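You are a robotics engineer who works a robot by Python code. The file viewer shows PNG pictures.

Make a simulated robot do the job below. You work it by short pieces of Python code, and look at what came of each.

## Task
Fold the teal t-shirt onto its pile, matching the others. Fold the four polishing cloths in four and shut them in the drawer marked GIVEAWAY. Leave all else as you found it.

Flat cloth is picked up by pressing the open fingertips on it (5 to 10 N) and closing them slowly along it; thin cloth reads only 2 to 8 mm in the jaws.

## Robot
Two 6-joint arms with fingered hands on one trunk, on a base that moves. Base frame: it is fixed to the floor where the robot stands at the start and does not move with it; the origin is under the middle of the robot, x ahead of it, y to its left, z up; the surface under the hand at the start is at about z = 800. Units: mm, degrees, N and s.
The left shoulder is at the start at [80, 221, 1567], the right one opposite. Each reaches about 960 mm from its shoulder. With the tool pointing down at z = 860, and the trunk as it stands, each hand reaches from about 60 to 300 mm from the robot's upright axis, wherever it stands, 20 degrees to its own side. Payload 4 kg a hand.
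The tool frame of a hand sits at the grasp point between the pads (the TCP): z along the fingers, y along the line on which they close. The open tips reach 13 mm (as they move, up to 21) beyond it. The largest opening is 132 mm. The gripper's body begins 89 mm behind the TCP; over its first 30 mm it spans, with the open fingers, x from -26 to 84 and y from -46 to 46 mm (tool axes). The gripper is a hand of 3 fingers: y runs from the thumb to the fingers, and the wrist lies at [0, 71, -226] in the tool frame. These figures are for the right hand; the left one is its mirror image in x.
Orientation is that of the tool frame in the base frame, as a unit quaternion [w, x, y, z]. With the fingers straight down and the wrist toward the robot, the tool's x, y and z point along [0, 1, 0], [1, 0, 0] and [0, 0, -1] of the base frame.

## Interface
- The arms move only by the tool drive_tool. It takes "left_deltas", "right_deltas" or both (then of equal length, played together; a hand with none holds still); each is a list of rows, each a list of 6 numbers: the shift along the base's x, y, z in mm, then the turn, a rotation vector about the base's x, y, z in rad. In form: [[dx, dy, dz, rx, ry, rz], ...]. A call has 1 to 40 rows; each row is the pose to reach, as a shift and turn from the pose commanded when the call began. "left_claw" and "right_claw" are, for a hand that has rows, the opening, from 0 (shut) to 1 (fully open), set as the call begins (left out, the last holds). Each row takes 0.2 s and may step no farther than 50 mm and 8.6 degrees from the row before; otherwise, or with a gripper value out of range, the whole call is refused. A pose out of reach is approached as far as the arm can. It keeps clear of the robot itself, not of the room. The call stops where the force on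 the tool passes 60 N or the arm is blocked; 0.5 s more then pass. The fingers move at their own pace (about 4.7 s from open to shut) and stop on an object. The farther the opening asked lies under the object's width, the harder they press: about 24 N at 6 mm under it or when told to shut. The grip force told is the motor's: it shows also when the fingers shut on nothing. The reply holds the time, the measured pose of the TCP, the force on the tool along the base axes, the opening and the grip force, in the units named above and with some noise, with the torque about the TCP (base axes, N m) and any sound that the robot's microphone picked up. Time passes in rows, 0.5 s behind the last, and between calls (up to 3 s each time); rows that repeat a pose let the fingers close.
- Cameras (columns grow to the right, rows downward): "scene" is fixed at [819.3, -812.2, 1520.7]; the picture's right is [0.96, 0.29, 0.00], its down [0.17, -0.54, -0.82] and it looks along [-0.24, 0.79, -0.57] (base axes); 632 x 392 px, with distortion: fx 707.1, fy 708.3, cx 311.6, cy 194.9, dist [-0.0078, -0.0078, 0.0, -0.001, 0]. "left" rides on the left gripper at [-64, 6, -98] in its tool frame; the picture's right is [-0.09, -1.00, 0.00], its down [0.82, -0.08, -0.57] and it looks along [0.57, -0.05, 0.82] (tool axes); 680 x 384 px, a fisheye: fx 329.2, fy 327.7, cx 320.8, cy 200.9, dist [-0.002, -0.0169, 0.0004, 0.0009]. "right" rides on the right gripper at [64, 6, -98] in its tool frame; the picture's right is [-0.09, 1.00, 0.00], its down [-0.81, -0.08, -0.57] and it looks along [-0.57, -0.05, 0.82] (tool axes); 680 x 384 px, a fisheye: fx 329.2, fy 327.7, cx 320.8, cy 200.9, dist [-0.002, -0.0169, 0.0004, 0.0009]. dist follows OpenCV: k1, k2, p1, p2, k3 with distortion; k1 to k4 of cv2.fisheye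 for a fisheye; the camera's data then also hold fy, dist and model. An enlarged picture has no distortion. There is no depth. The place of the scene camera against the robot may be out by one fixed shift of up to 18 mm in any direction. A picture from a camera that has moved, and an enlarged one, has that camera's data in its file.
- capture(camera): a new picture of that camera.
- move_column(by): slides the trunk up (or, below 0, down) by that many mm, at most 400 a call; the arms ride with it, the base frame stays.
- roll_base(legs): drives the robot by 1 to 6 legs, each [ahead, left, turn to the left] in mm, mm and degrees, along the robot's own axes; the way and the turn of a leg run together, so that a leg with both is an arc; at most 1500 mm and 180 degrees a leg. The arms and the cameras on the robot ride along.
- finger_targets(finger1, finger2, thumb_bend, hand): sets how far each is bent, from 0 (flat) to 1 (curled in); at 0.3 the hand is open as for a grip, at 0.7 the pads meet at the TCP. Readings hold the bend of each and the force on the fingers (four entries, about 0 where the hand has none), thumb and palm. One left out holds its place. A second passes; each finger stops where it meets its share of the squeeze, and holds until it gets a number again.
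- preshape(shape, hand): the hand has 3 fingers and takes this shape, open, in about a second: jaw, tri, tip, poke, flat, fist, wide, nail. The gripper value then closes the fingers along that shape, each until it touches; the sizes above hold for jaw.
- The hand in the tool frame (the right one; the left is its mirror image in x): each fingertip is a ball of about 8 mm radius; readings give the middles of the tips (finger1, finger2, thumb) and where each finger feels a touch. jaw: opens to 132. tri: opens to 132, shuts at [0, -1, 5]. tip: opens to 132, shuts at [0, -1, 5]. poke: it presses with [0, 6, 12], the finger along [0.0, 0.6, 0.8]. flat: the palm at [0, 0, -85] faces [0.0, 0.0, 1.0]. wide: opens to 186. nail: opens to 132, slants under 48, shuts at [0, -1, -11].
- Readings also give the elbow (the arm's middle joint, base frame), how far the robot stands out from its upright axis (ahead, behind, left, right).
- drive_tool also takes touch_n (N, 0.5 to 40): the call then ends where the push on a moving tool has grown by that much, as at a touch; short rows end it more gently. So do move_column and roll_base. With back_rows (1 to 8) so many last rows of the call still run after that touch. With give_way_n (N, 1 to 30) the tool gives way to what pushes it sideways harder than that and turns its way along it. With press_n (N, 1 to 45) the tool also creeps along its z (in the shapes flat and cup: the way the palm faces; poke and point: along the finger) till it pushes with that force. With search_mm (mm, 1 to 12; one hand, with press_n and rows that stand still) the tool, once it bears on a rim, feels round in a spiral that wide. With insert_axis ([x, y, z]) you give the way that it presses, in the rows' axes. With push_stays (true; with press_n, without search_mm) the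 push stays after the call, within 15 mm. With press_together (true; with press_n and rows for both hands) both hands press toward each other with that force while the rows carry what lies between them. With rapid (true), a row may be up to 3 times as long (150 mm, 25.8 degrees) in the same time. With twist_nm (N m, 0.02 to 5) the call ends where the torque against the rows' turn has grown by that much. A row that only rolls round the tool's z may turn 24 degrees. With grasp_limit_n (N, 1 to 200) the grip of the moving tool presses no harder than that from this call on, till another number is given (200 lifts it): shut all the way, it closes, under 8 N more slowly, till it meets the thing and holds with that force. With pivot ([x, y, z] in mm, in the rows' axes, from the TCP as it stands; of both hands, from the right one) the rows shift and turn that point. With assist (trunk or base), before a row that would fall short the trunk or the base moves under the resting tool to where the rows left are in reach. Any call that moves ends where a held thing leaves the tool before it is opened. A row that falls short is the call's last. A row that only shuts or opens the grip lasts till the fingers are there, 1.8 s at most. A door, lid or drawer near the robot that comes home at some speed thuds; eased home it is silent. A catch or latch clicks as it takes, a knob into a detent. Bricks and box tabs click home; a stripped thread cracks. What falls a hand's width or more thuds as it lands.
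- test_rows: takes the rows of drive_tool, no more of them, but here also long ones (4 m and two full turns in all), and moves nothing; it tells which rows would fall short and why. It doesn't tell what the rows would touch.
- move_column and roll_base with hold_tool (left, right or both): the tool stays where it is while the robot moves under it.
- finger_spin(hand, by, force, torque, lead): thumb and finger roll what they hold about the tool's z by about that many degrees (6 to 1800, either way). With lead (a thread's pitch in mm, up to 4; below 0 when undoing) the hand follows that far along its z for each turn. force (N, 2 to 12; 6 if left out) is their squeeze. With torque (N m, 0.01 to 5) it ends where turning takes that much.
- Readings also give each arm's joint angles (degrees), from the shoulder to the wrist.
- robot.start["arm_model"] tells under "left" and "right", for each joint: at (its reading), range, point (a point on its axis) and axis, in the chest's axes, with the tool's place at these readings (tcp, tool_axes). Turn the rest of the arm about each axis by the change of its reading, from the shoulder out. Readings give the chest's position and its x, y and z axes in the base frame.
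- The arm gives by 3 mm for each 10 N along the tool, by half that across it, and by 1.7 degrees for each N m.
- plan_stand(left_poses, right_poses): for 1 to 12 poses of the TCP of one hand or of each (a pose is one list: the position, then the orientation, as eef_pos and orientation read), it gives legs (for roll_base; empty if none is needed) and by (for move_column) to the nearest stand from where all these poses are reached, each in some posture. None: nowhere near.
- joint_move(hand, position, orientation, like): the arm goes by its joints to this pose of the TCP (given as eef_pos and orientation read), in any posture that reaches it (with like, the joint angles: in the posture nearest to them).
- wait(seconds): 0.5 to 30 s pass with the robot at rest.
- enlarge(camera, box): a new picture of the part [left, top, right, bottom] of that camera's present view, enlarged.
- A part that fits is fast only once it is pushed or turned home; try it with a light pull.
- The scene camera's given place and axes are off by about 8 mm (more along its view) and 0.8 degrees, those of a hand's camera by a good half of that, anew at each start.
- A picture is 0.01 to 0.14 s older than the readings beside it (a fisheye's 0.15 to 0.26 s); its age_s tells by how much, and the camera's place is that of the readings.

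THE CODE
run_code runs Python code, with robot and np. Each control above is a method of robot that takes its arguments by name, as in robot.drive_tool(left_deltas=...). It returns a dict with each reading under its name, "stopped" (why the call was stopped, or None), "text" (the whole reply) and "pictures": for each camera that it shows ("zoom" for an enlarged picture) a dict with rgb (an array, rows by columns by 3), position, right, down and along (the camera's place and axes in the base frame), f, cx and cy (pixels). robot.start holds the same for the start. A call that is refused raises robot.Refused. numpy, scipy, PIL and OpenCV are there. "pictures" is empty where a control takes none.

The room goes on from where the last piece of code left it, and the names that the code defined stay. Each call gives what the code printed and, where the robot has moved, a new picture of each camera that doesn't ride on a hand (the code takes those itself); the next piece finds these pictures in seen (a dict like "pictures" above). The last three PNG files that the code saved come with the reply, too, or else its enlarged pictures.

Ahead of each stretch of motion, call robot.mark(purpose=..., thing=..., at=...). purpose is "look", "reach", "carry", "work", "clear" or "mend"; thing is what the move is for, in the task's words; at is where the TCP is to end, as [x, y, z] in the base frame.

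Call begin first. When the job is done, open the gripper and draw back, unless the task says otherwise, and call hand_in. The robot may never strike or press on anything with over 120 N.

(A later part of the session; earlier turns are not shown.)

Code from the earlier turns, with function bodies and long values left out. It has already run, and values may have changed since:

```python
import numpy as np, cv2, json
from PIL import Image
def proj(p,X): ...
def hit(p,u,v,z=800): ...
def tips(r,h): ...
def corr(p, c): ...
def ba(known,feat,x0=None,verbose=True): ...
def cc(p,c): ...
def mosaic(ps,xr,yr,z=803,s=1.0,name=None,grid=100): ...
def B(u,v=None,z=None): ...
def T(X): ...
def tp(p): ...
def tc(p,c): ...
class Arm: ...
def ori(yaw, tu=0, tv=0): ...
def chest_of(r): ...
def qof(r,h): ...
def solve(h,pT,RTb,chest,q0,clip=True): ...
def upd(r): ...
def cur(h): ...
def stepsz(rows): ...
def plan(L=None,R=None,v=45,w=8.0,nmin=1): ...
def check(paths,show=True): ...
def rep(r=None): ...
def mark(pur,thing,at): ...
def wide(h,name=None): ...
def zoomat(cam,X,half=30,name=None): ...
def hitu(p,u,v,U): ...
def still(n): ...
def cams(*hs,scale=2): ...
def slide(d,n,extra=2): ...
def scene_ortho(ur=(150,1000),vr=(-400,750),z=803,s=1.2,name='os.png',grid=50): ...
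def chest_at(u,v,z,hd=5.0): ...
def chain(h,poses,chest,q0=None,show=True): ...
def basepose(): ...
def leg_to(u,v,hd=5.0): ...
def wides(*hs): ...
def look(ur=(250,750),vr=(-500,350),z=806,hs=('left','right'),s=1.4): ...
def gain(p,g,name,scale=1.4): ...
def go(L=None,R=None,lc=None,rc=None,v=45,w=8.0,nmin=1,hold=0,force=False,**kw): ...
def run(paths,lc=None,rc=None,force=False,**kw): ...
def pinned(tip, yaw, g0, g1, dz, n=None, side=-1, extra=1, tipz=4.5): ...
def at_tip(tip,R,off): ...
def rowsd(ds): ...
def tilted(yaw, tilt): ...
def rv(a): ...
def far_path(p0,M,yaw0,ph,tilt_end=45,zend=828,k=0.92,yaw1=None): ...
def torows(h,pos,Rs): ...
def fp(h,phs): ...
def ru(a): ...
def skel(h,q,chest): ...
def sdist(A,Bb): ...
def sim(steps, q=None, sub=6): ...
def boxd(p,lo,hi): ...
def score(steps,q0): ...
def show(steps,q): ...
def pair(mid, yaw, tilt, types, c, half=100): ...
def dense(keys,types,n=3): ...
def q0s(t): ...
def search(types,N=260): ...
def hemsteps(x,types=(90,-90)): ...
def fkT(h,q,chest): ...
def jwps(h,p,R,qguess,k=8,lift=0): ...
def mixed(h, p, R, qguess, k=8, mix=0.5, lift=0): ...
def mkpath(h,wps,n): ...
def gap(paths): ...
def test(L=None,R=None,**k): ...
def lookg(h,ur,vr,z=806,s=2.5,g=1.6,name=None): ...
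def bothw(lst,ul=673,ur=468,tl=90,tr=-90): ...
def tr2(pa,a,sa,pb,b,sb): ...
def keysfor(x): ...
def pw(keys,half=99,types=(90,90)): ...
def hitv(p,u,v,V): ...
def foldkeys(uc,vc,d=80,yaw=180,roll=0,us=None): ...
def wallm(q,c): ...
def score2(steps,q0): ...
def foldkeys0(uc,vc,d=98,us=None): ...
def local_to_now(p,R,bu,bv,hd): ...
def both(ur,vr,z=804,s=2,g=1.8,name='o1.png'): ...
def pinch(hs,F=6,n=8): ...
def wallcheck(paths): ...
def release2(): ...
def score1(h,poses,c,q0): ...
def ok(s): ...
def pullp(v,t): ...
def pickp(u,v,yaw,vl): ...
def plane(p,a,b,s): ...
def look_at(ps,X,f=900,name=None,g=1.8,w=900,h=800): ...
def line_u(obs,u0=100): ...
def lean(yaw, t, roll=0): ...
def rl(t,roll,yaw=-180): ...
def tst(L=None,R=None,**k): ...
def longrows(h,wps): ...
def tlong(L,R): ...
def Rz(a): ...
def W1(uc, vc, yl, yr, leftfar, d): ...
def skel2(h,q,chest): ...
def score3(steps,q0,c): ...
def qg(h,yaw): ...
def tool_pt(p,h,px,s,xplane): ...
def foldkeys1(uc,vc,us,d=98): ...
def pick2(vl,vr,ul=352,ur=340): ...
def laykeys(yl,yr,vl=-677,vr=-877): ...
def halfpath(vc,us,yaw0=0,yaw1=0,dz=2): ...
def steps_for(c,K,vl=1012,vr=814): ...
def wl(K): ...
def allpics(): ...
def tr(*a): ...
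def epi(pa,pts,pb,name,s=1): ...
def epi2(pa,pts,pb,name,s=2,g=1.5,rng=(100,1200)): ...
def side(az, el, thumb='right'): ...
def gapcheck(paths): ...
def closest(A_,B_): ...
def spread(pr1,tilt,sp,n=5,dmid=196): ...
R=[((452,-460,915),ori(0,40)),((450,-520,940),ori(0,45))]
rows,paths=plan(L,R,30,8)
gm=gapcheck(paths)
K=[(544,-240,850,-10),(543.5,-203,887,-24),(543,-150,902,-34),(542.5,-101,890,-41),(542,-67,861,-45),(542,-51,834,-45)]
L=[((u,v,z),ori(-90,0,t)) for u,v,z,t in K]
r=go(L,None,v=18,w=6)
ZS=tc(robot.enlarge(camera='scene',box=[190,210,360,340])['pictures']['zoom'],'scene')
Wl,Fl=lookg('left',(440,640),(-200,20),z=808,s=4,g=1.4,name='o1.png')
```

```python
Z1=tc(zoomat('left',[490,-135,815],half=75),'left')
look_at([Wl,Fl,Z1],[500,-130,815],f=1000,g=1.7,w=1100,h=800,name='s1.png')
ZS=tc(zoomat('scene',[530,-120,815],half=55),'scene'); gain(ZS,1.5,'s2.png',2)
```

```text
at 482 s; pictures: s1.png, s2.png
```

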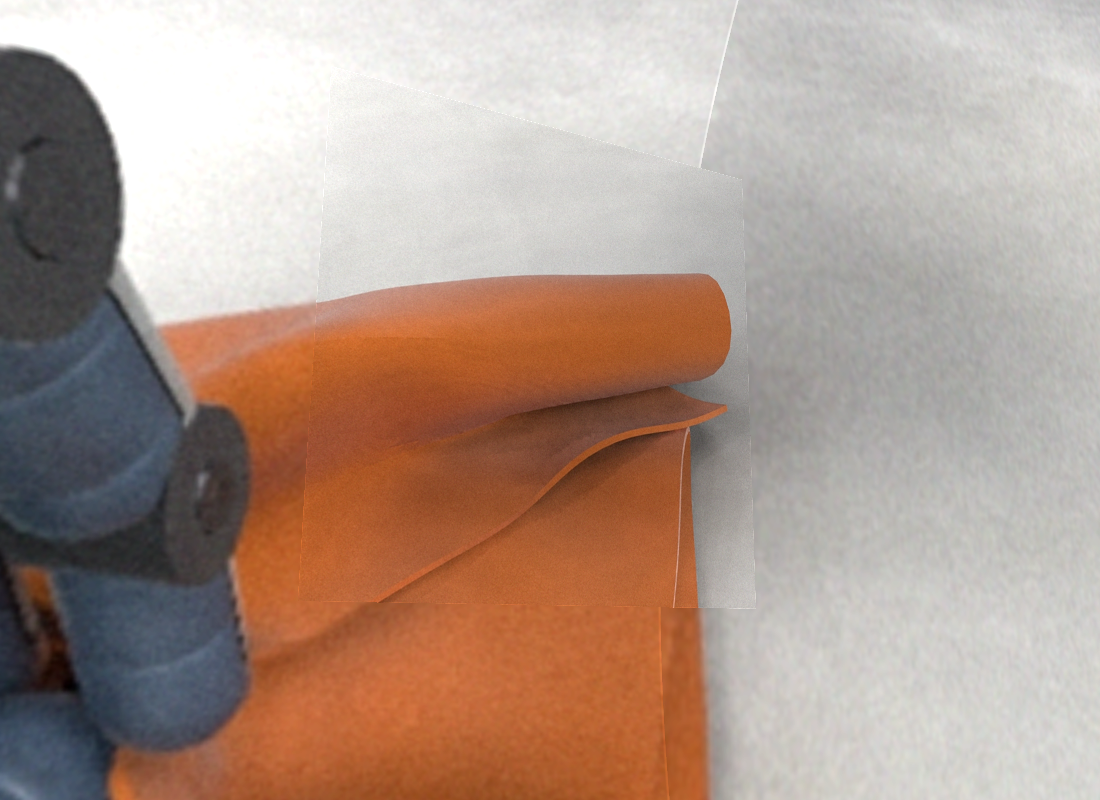

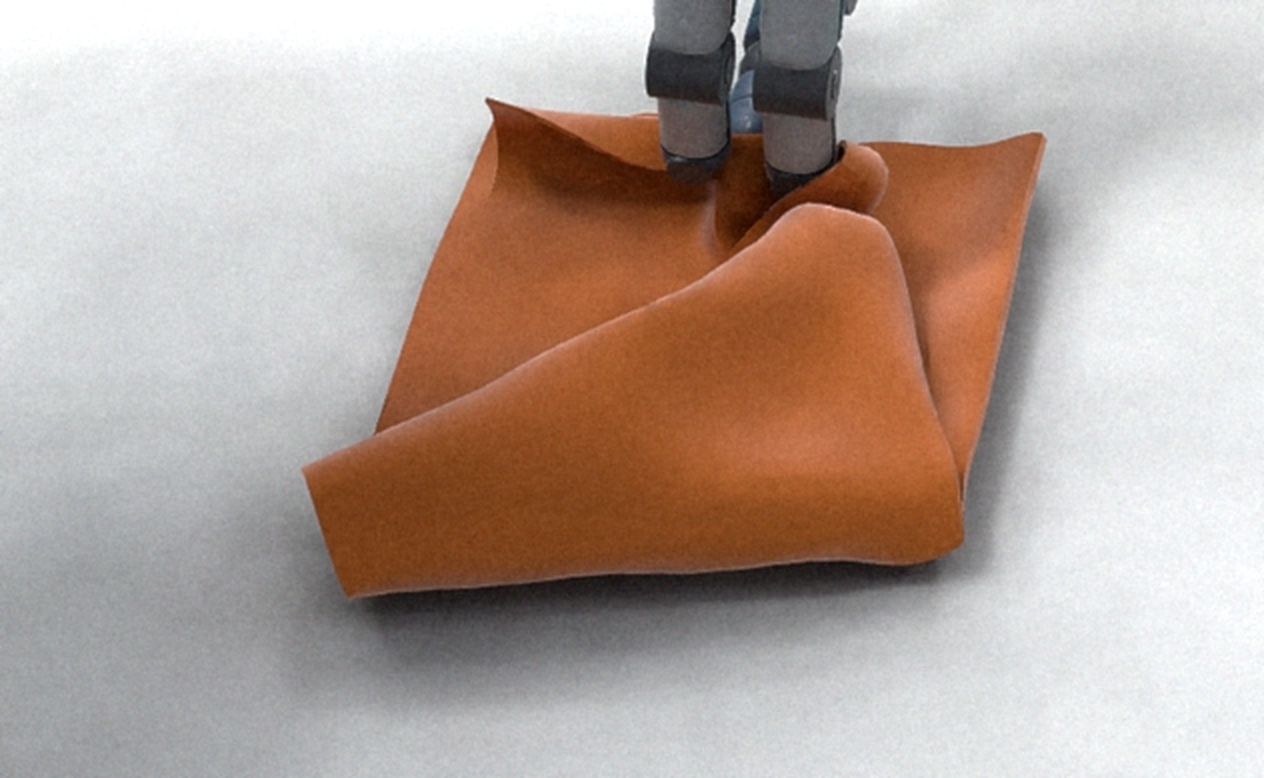

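```python
pl,_=cur('left')
K=[([1,2,3],43,2),([1,9,5],38,4),([0,24,9],33,5.5),([-4,38,26],26,7),([-14,36,58],16,9)]
mark('clear','orange polishing cloth',pl+K[-1][0])
go([(pl+d,ori(-90,0,-t),s) for d,t,s in K],None,lc=0.22,nmin=9)
ZS=tc(zoomat('scene',[530,-100,815],half=55),'scene'); gain(ZS,1.5,'s2.png',2)
Wl,Fl=lookg('left',(440,640),(-200,20),z=812,s=4,g=1.5,name='o1.png')
```

```text
t 484.0 stopped None base [78.2, -297.3, 5.3] chest [81.3, -298.1, 1515.6]
  left [526.9 -13.3 888.8] y ['0.00', '-0.96', '0.28'] z ['0.01', '-0.28', '-0.96'] F [1.0, 0.2, -1.1] gap 29.2 grip 0.2 q [   9.    2.   91.  -24.  -89. -100.]
  right [ 450.1 -520.9  939.8] y ['0.71', '-0.00', '0.71'] z ['0.71', '0.00', '-0.71'] F [-1.0, -0.5, -0.2] gap 40.6 grip 0.1 q [ -1. -28. 121.  -0. -88.   1.]
at 484 s; pictures: scene, s2.png, o1.png
```

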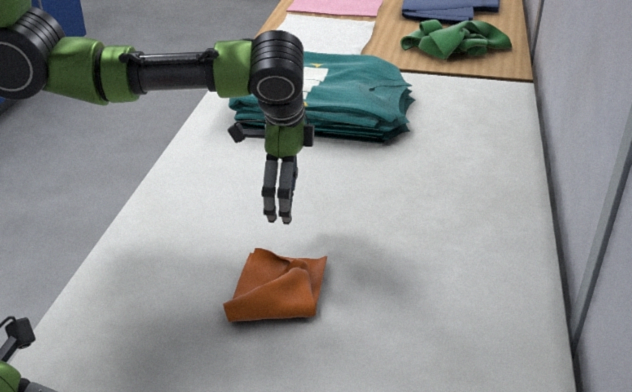

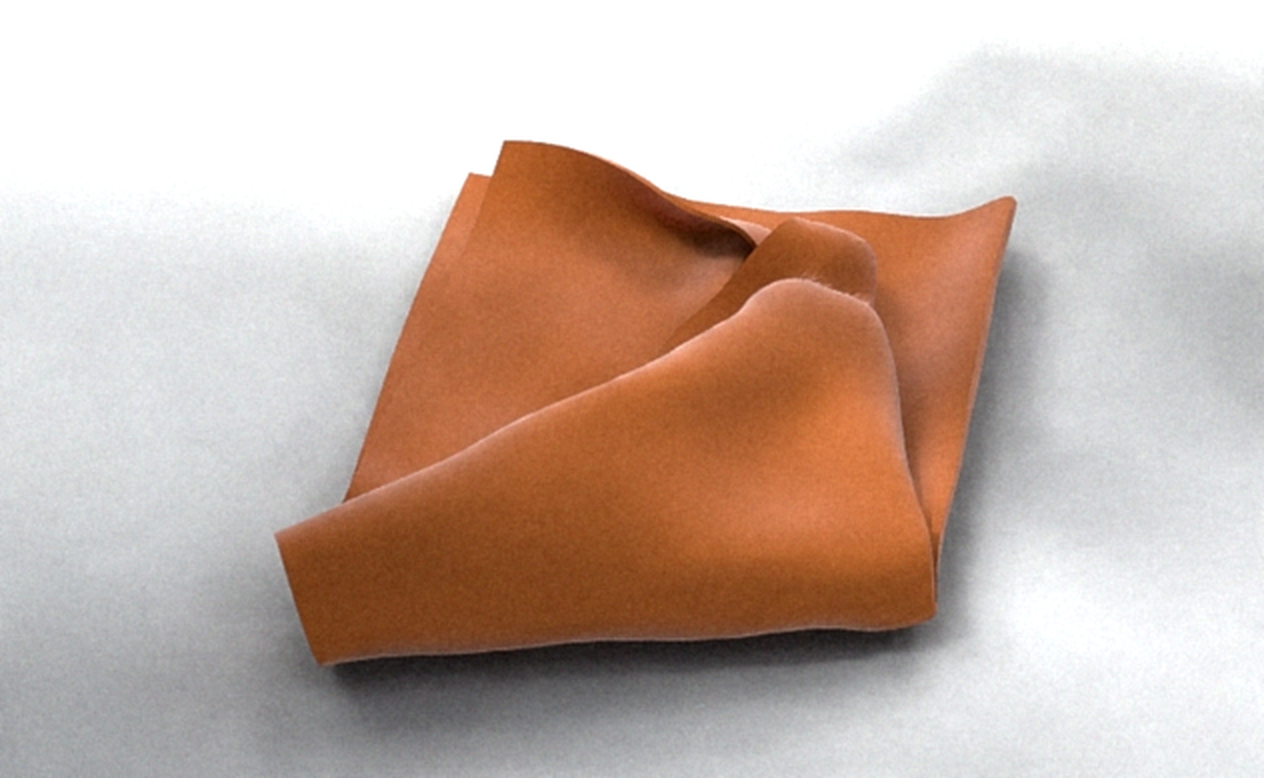

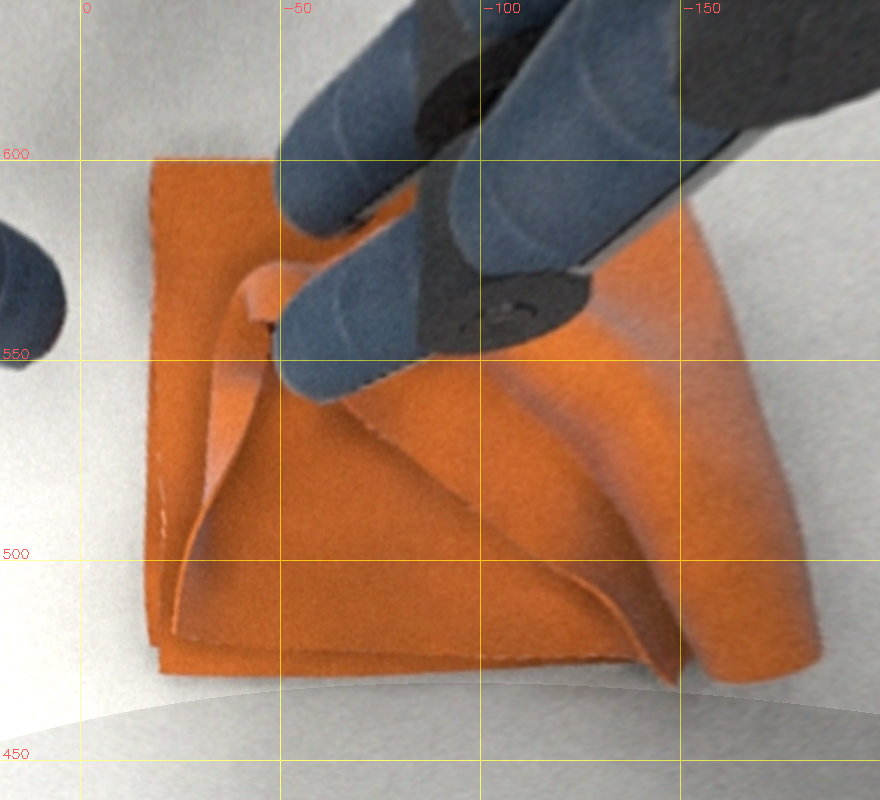

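```python
Z2=tc(zoomat('left',[495,-130,818],half=65),'left')
V1=look_at([Z1],[495,-128,818],f=1500,g=1.8,w=800,h=800); V2=look_at([Wl,Fl,Z2],[495,-128,818],f=1700,g=1.8,w=800,h=800)
Image.fromarray(np.hstack([V1['rgb'],V2['rgb']])).save('s1.png'); print(Z1['position'],Z2['position'])
```

```text
[480.2   8.3 908.3] [466.2  -0.7 983.2]
at 484 s; pictures: s1.png
```

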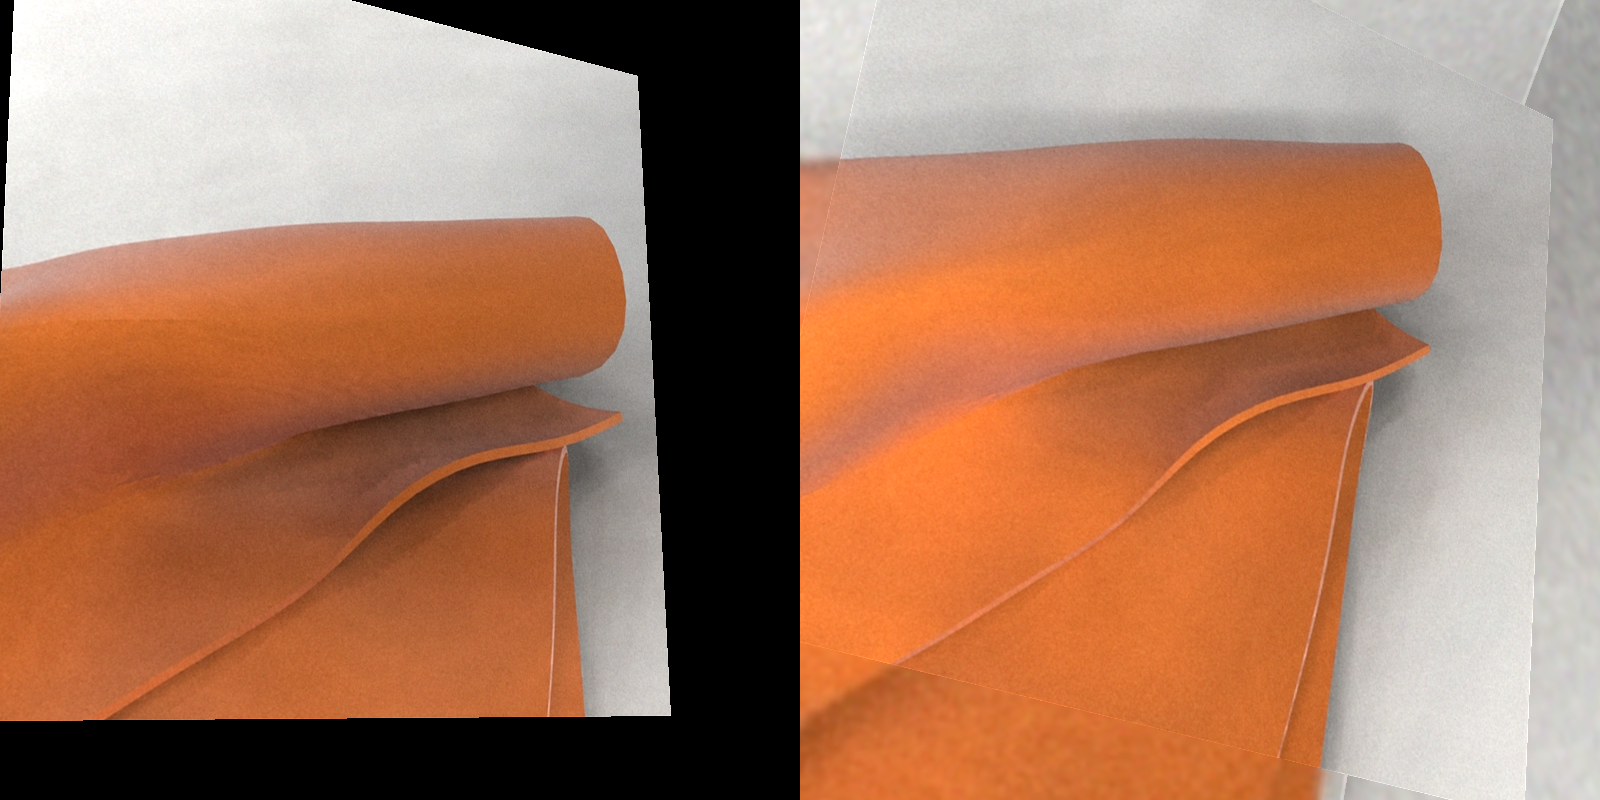

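```python
print('corner'); tr((V1,622,414),(V2,629,348))
print('edge'); tr((V1,440,470),(V2,440,415)); tr((V1,330,570),(V2,330,515))
print('bulge'); tr((V1,626,300),(V2,641,230)); tr((V1,590,218),(V2,610,145),(ZS,276/2,538/2)); tr((V1,590,373),(V2,615,297))
for z_ in(815,825,835): print(z_,hit(ZS,322/2,663/2,z_).round(1),hit(ZS,276/2,538/2,z_).round(1),hit(ZS,790/2,280/2,z_+10).round(1),hit(ZS,795/2,218/2,z_).round(1),hit(ZS,505/2,141/2,z_).round(1))
print(hitu(ZS,322/2,663/2,472),hitu(ZS,276/2,538/2,467))
```

```text
corner
[ 468.7 -162.   795.4] [0.1 0.1]
edge
[ 491.8 -140.6  799.8] [0.4 0.4]
[ 502.9 -122.6  797.8] [0.4 0.4]
bulge
[ 469.4 -175.6  805.5] [0.8 0.8]
[ 474.7 -168.   824.8] [3.  2.8 1.5]
[ 472.6 -171.1  795.8] [0.4 0.4]
815 [ 488.9 -189.5  815. ] [ 469.4 -156.9  815. ] [557.5 -69.3 825. ] [551.5 -37.  815. ] [481.8 -23.  815. ]
825 [ 492.5 -199.2  825. ] [ 473.3 -167.1  825. ] [560.2 -80.9 835. ] [554.2 -48.8 825. ] [485.5 -35.  825. ]
835 [ 496.1 -208.9  835. ] [ 477.2 -177.2  835. ] [562.8 -92.4 845. ] [556.9 -60.7 835. ] [489.2 -47.1 835. ]
[ 472.  -144.   767.9] [ 467.  -150.6  808.7]
at 484 s; pictures: none, as the robot has not moved
```

```python
ZS2=tc(zoomat('scene',[548,-52,820],half=24),'scene'); gain(ZS2,1.9,'s1.png',2)
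Z3=tc(zoomat('left',[545,-50,820],half=60),'left'); V3=look_at([Wl,Fl,Z3],[545,-55,818],f=1700,g=1.8,w=1000,h=900,name='s2.png')
```

```text
at 484 s; pictures: s1.png, s2.png
```

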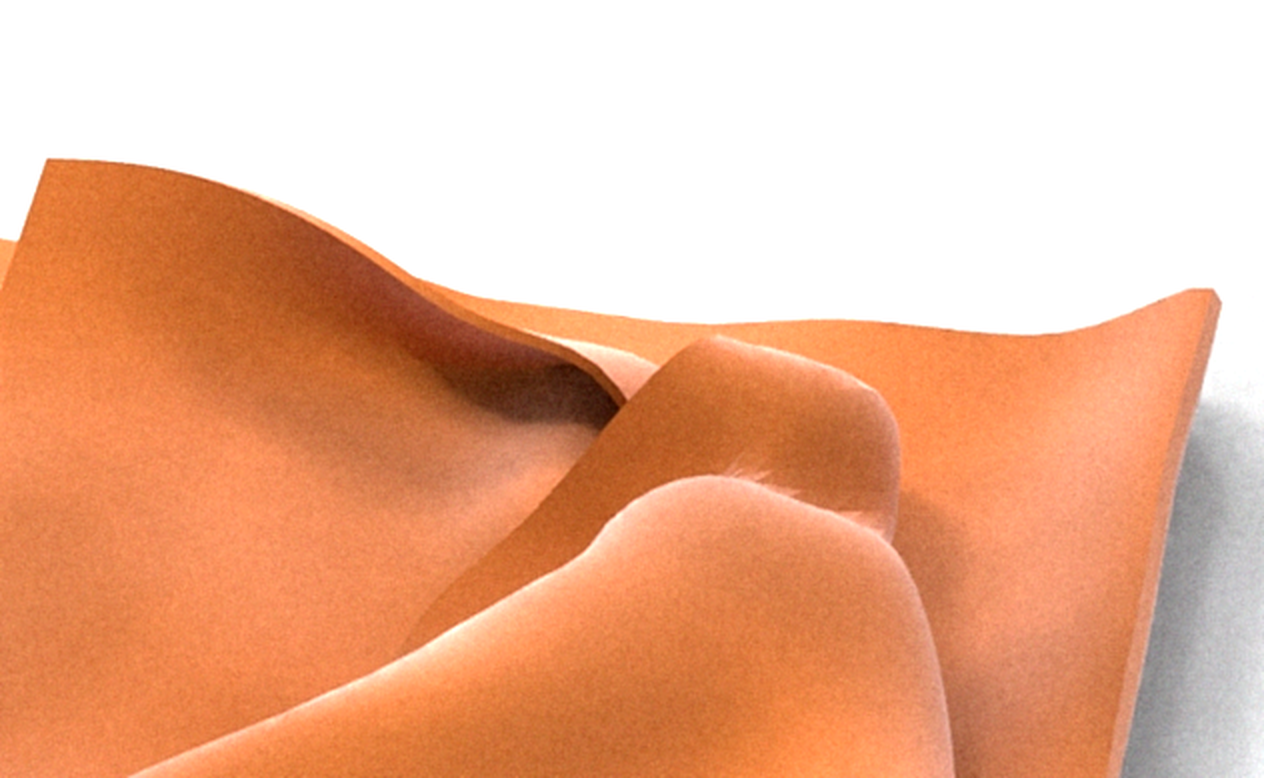

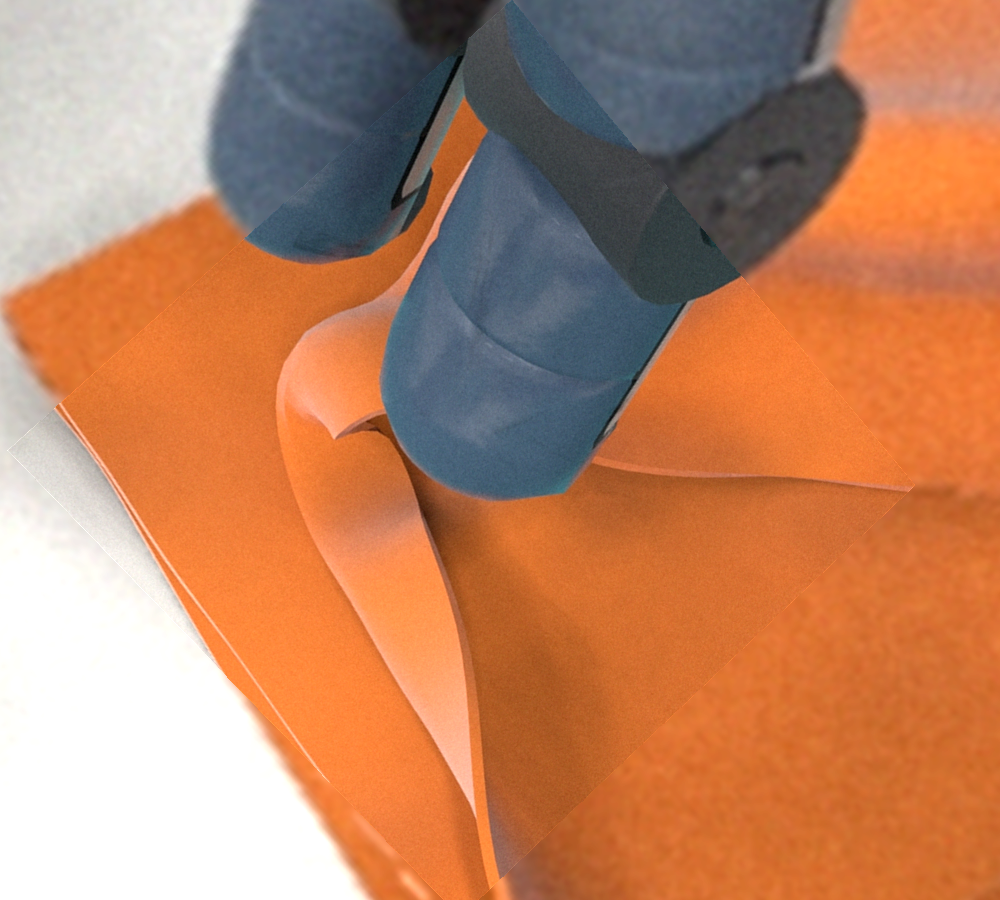

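```python
E=tr((ZS2,715/2,338/2),(V3,333,438)); tr((ZS2,880/2,390/2),(V3,300,340))
print(hit(ZS2,715/2,338/2,825))
mark('mend','orange polishing cloth',(557,-45,822))
go([((545,-35,860),ori(-90,0,-8)),((557,-46,842),ori(-90,0,-4))],None,lc=0.14,v=20)
Wl=tc(wide('left'),'left'); Fl=tc(robot.capture(camera='left')['pictures']['left'],'left')
V4=look_at([Wl,Fl],[550,-60,820],f=750,g=1.7,w=1000,h=900,name='s2.png')
ZS3=tc(zoomat('scene',[548,-52,830],half=34),'scene'); gain(ZS3,1.7,'s1.png',2)
print(proj(V4,E))
```

```text
[554.2 -40.8 819.5] [1.9 1.9]
[569.8 -44.5 817.9] [0.7 0.7]
[554.3 -48.9 825. ]
t 485.5 stopped None base [78.2, -297.3, 5.3] chest [81.7, -298.2, 1515.6]
  left [556.4 -46.  842.4] y ['-0.00', '-1.00', '0.07'] z ['-0.01', '-0.07', '-1.00'] F [0.2, -0.2, 0.0] gap 18.9 grip 0.0 q [ -3.   8.  76. -36. -86. -84.]
  right [ 449.9 -521.   939.8] y ['0.71', '-0.00', '0.71'] z ['0.71', '0.00', '-0.71'] F [-0.9, -0.3, -0.2] gap 40.6 grip 0.0 q [ -1. -28. 121.  -0. -88.   1.]
[387.4 442.1]
at 485 s; pictures: scene, s2.png, s1.png
```

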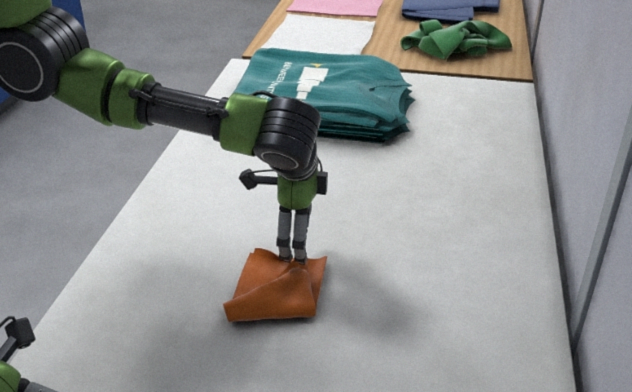

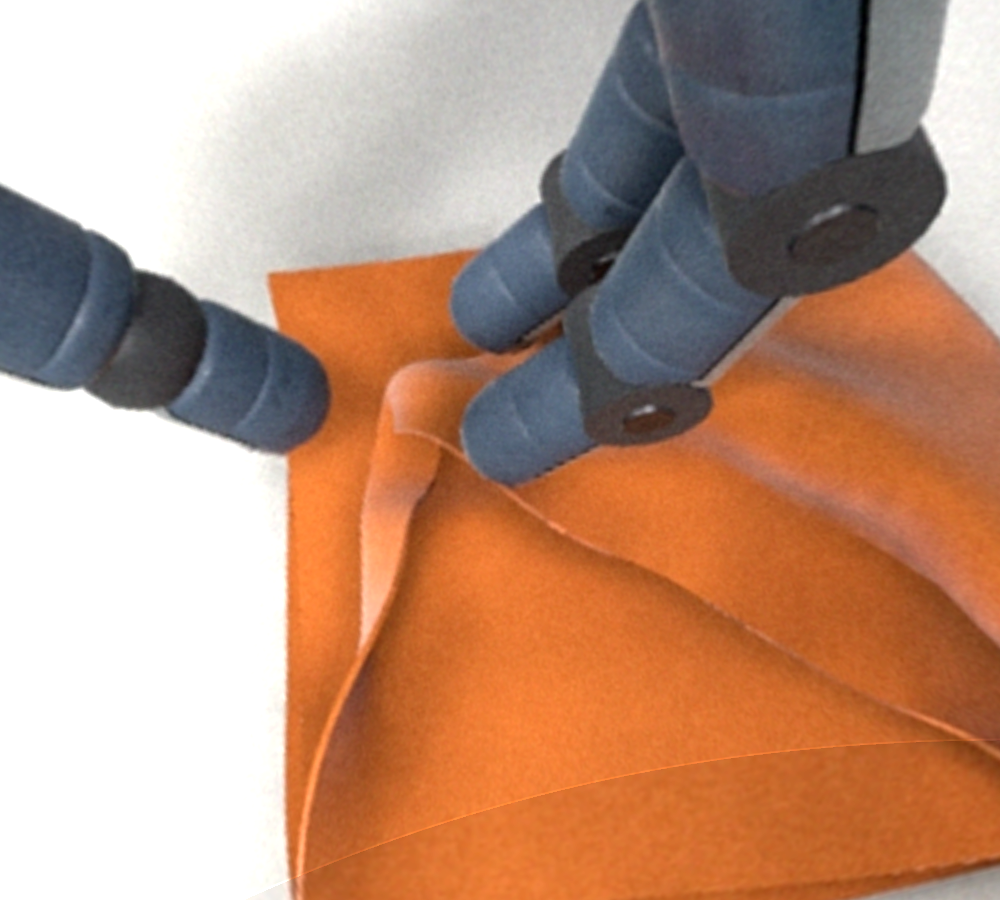

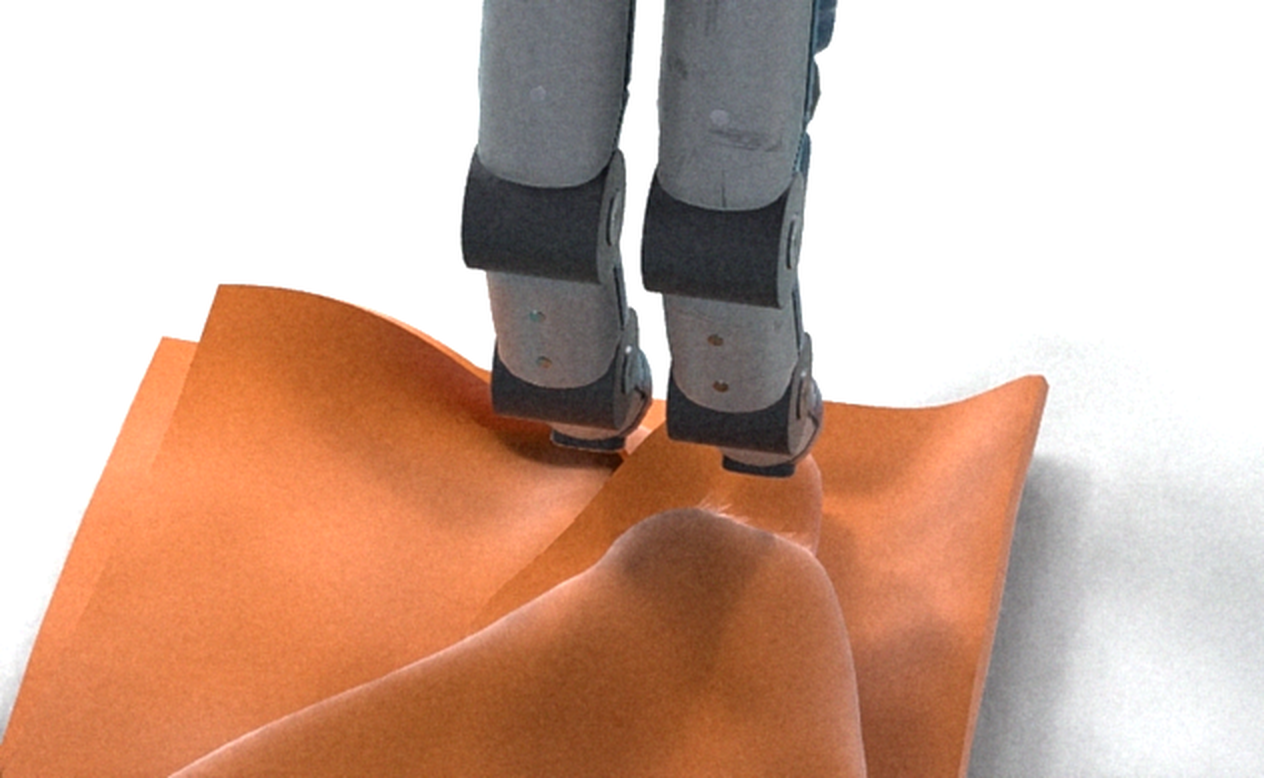

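```python
go([((561,-48,819),ori(-90,0,-2))],None,v=10)
r=upd(robot.drive_tool(left_deltas=slide([0,2,0],3,3),left_claw=0,grasp_limit_n=15)); rep(r); print(r['left_fingertips'])
Wl=tc(wide('left'),'left'); Fl=tc(robot.capture(camera='left')['pictures']['left'],'left')
V4=look_at([Wl,Fl],[550,-60,820],f=650,g=1.7,w=1000,h=900,name='s2.png')
ZS3=tc(zoomat('scene',[548,-52,830],half=40),'scene'); gain(ZS3,1.7,'s1.png',2)
```

```text
t 486.6 stopped None base [78.2, -297.3, 5.3] chest [81.7, -298.2, 1515.6]
  left [561.  -48.3 818.9] y ['-0.00', '-1.00', '0.04'] z ['0.00', '-0.04', '-1.00'] F [-0.1, -0.5, 0.3] gap 18.9 grip 0.1 q [ -4.  10.  69. -38. -83. -80.]
  right [ 450.  -521.   939.8] y ['0.71', '-0.00', '0.71'] z ['0.71', '0.00', '-0.71'] F [-1.0, 0.0, -0.1] gap 40.6 grip 0.2 q [ -1. -28. 121.  -0. -88.   1.]
t 489.2 stopped None base [78.2, -297.3, 5.3] chest [81.4, -298.4, 1515.6]
  left [561.1 -45.9 819.3] y ['-0.00', '-1.00', '0.04'] z ['0.00', '-0.04', '-1.00'] F [-0.3, -1.0, 1.6] gap 0.0 grip 15.0 q [ -4.  10.  69. -38. -83. -80.]
  right [ 449.9 -521.1  939.8] y ['0.71', '-0.00', '0.71'] z ['0.71', '0.00', '-0.71'] F [-1.1, -0.6, -0.2] gap 40.6 grip 0.0 q [ -1. -28. 121.  -0. -88.   1.]
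[[-12.0, 6.0, 6.1], [11.7, 4.0, 5.4], [0.0, -6.7, 5.1]]
at 489 s; pictures: scene, s2.png, s1.png
```

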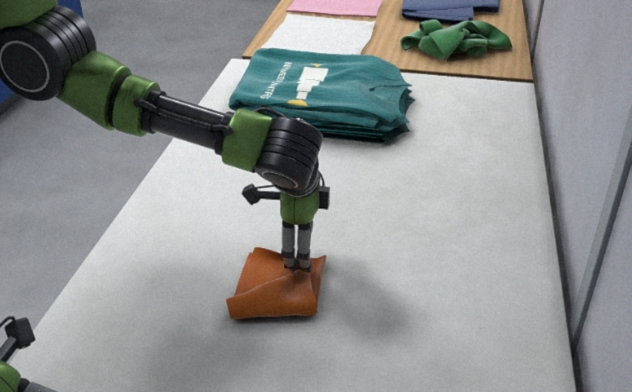

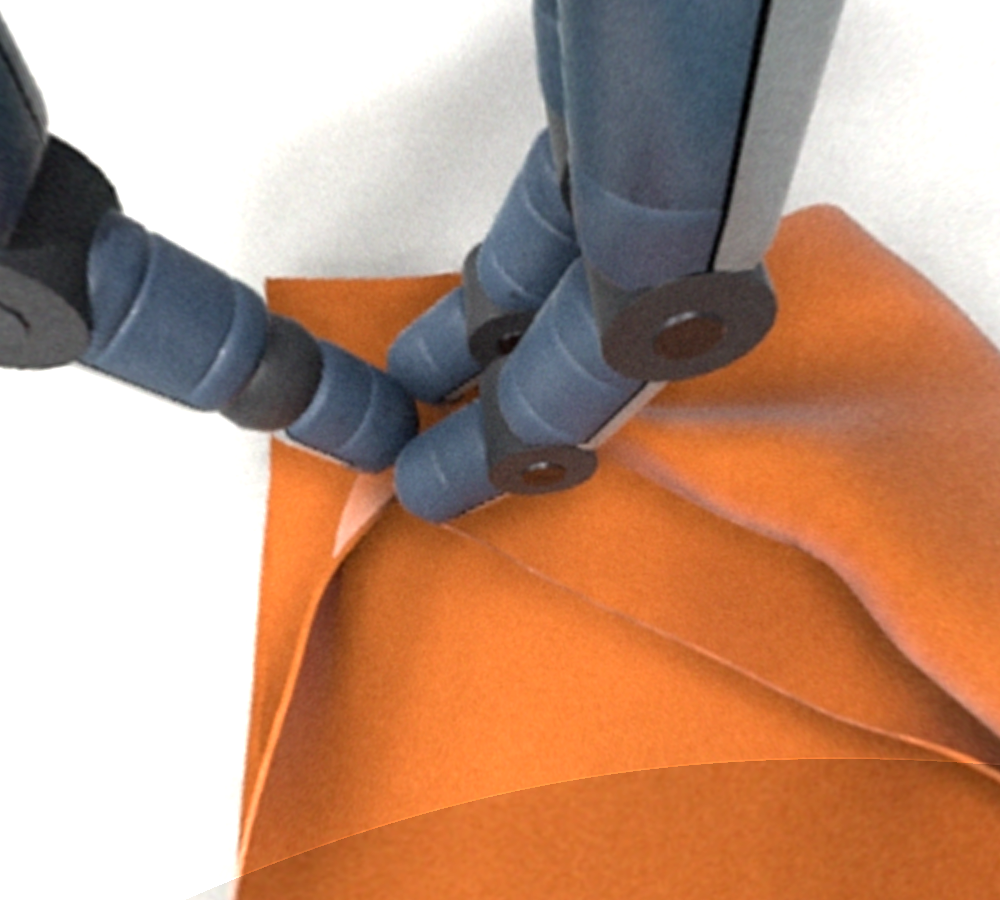

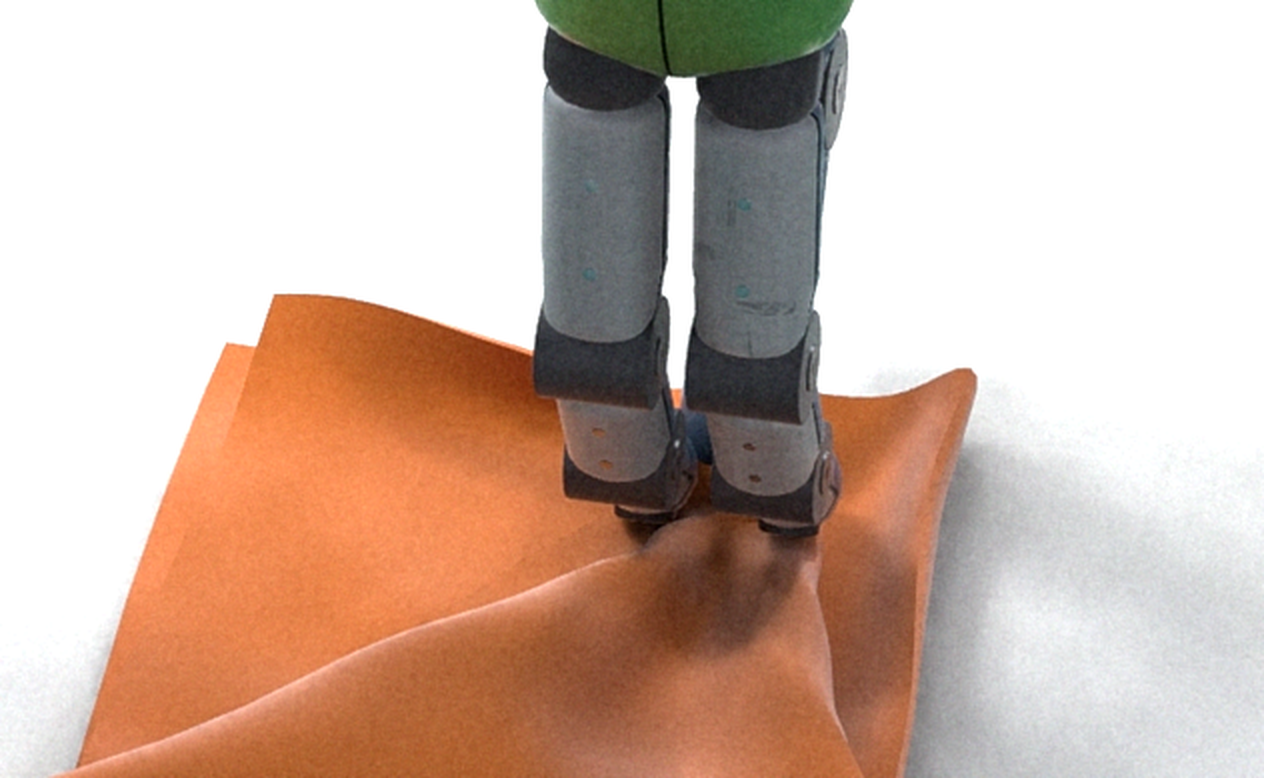

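```python
L=[((566,-44,836),ori(-98,0,-8)),((582,-36,838),ori(-115,0,-16)),((591,-31,831),ori(-125,0,-22))]
mark('mend','orange polishing cloth',L[-1][0])
r=go(L,None,v=10,w=5); print(r['left_fingertips'])
Wl,Fl=lookg('left',(440,640),(-200,20),z=812,s=4,g=1.5,name='o1.png')
ZS=tc(zoomat('scene',[535,-90,815],half=55),'scene'); gain(ZS,1.5,'s2.png',2)
```

```text
t 492.0 stopped None base [78.2, -297.3, 5.3] chest [81.6, -297.9, 1515.6]
  left [590.6 -30.5 830.5] y ['-0.57', '-0.76', '0.30'] z ['0.01', '-0.37', '-0.93'] F [1.0, -0.7, -0.7] gap 0.0 grip 15.0 q [  11.    8.   74.   -9.  -58. -128.]
  right [ 449.9 -520.8  939.9] y ['0.71', '-0.00', '0.71'] z ['0.71', '0.00', '-0.71'] F [-0.9, -0.4, -0.5] gap 40.6 grip 0.1 q [ -1. -28. 121.  -0. -88.   1.]
[[-12.0, 6.0, 6.1], [12.5, 0.6, 5.4], [-0.4, -3.8, 3.8]]
at 493 s; pictures: scene, o1.png, s2.png
```

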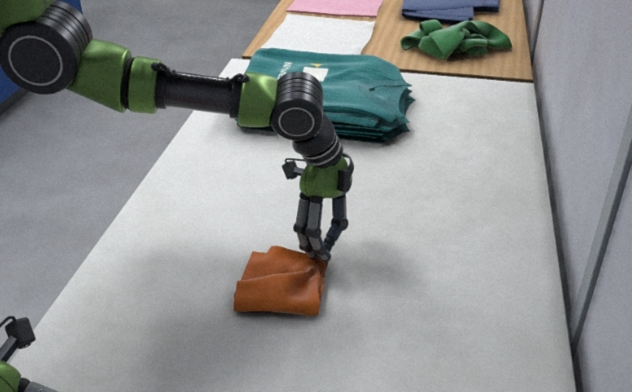

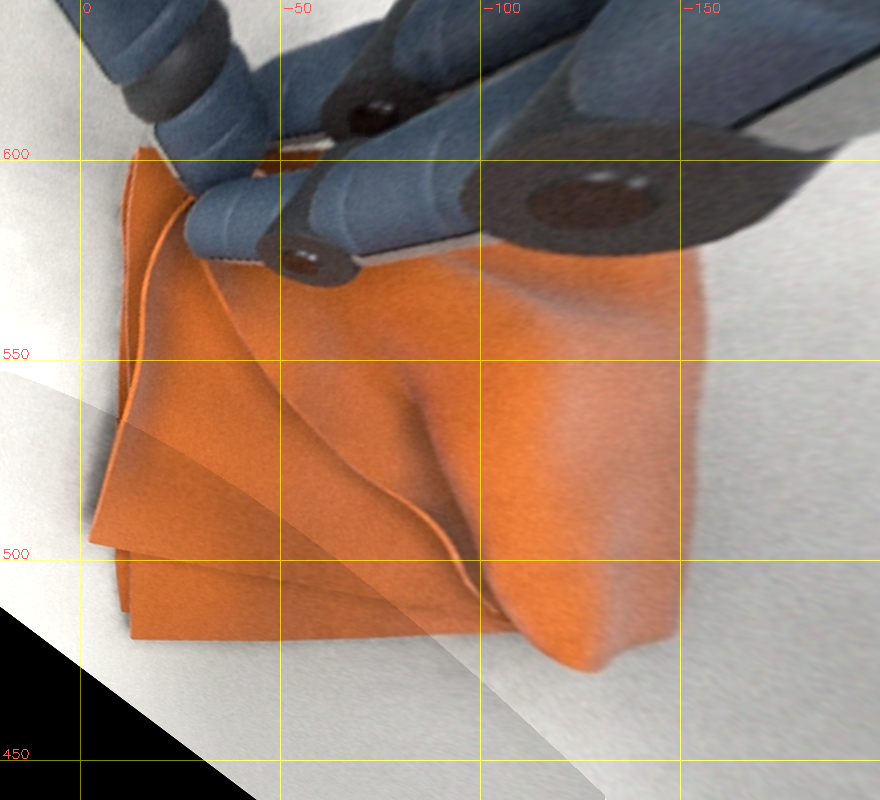

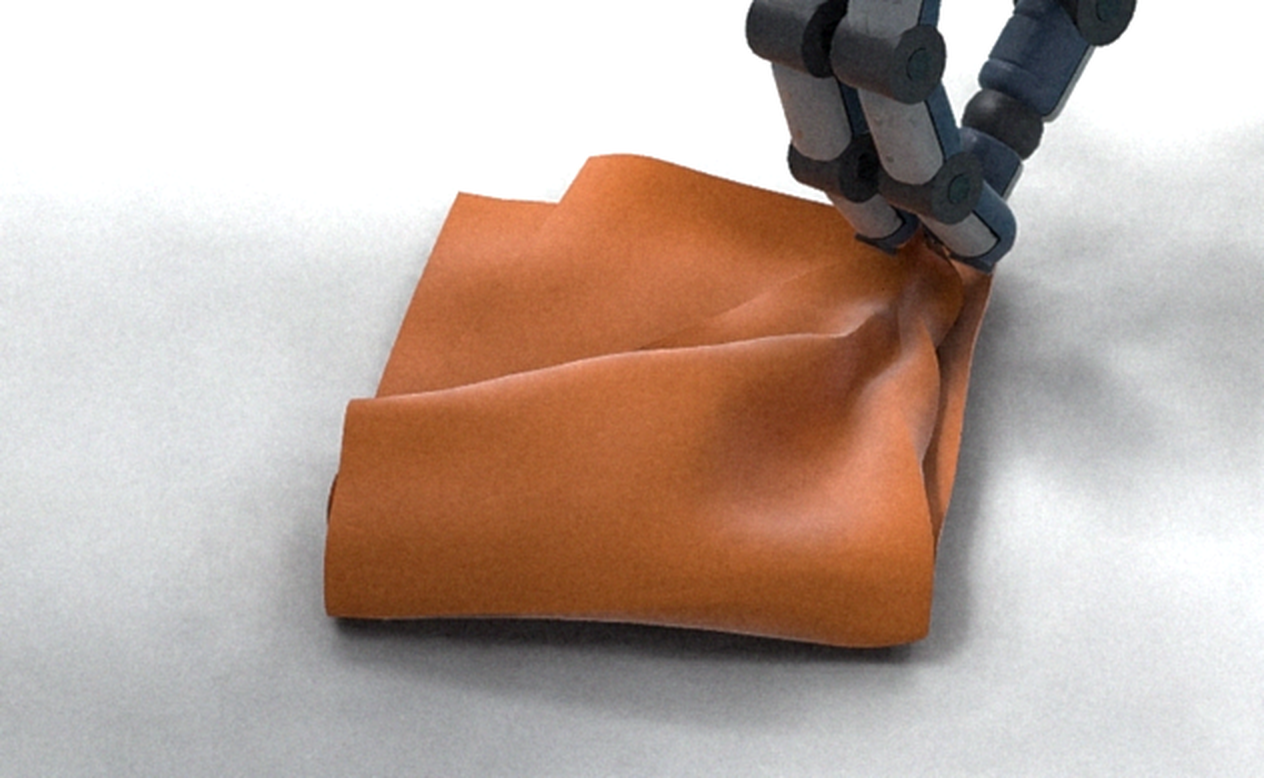

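```python
pl,Rl=cur('left')
mark('mend','orange polishing cloth',(512,-88,850))
go([(pl+[0,1,2],Rl,2),(pl+[-2,4,14],ori(-120,0,-16),4),((565,-42,868),ori(-100,3,-8),7)],None,lc=0.2,v=20,nmin=7)
WlA,FlA=lookg('left',(440,640),(-200,20),z=812,s=4,g=1.5,name='o1.png'); ZA1=tc(zoomat('left',[505,-90,815],half=70),'left')
go([((535,-65,862),ori(-76,5,-2)),((508,-84,850),ori(-58,5,0))],None,v=20)
Wl,Fl=lookg('left',(440,640),(-200,20),z=812,s=4,g=1.5,name='o2.png'); ZA2=tc(zoomat('left',[505,-90,815],half=90),'left')
V1=look_at([WlA,FlA,ZA1],[505,-88,815],f=1300,g=1.8,w=800,h=800); V2=look_at([Wl,Fl,ZA2],[505,-88,815],f=1200,g=1.8,w=800,h=800)
Image.fromarray(np.hstack([V1['rgb'],V2['rgb']])).save('s1.png'); print(ZA1['position'],ZA2['position'])
```

```text
t 495.9 stopped None base [78.2, -297.3, 5.3] chest [81.5, -298.2, 1515.6]
  left [565.4 -42.1 867.7] y ['-0.18', '-0.98', '0.13'] z ['0.05', '-0.14', '-0.99'] F [0.1, 0.1, -0.3] gap 26.8 grip 0.0 q [  0.   4.  85. -32. -80. -96.]
  right [ 450.2 -520.9  939.8] y ['0.71', '-0.00', '0.71'] z ['0.71', '0.00', '-0.71'] F [-1.0, -0.6, -0.2] gap 40.6 grip 0.2 q [ -1. -28. 121.  -0. -88.   1.]
t 498.0 stopped None base [78.2, -297.3, 5.3] chest [81.5, -298.4, 1515.6]
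  left [507.8 -84.6 850.7] y ['0.52', '-0.85', '0.05'] z ['0.09', '-0.00', '-1.00'] F [0.2, 0.3, 0.1] gap 26.8 grip 0.0 q [  -9.    3.   82.  -31. -107.  -51.]
  right [ 450.1 -521.1  939.7] y ['0.71', '-0.00', '0.71'] z ['0.71', '0.00', '-0.71'] F [-0.8, -0.5, -0.1] gap 40.6 grip 0.0 q [ -1. -28. 121.  -0. -88.   1.]
[499.2 -32.1 958.6] [ 456.7 -127.8  941.3]
at 498 s; pictures: scene, o1.png, o2.png, s1.png
```

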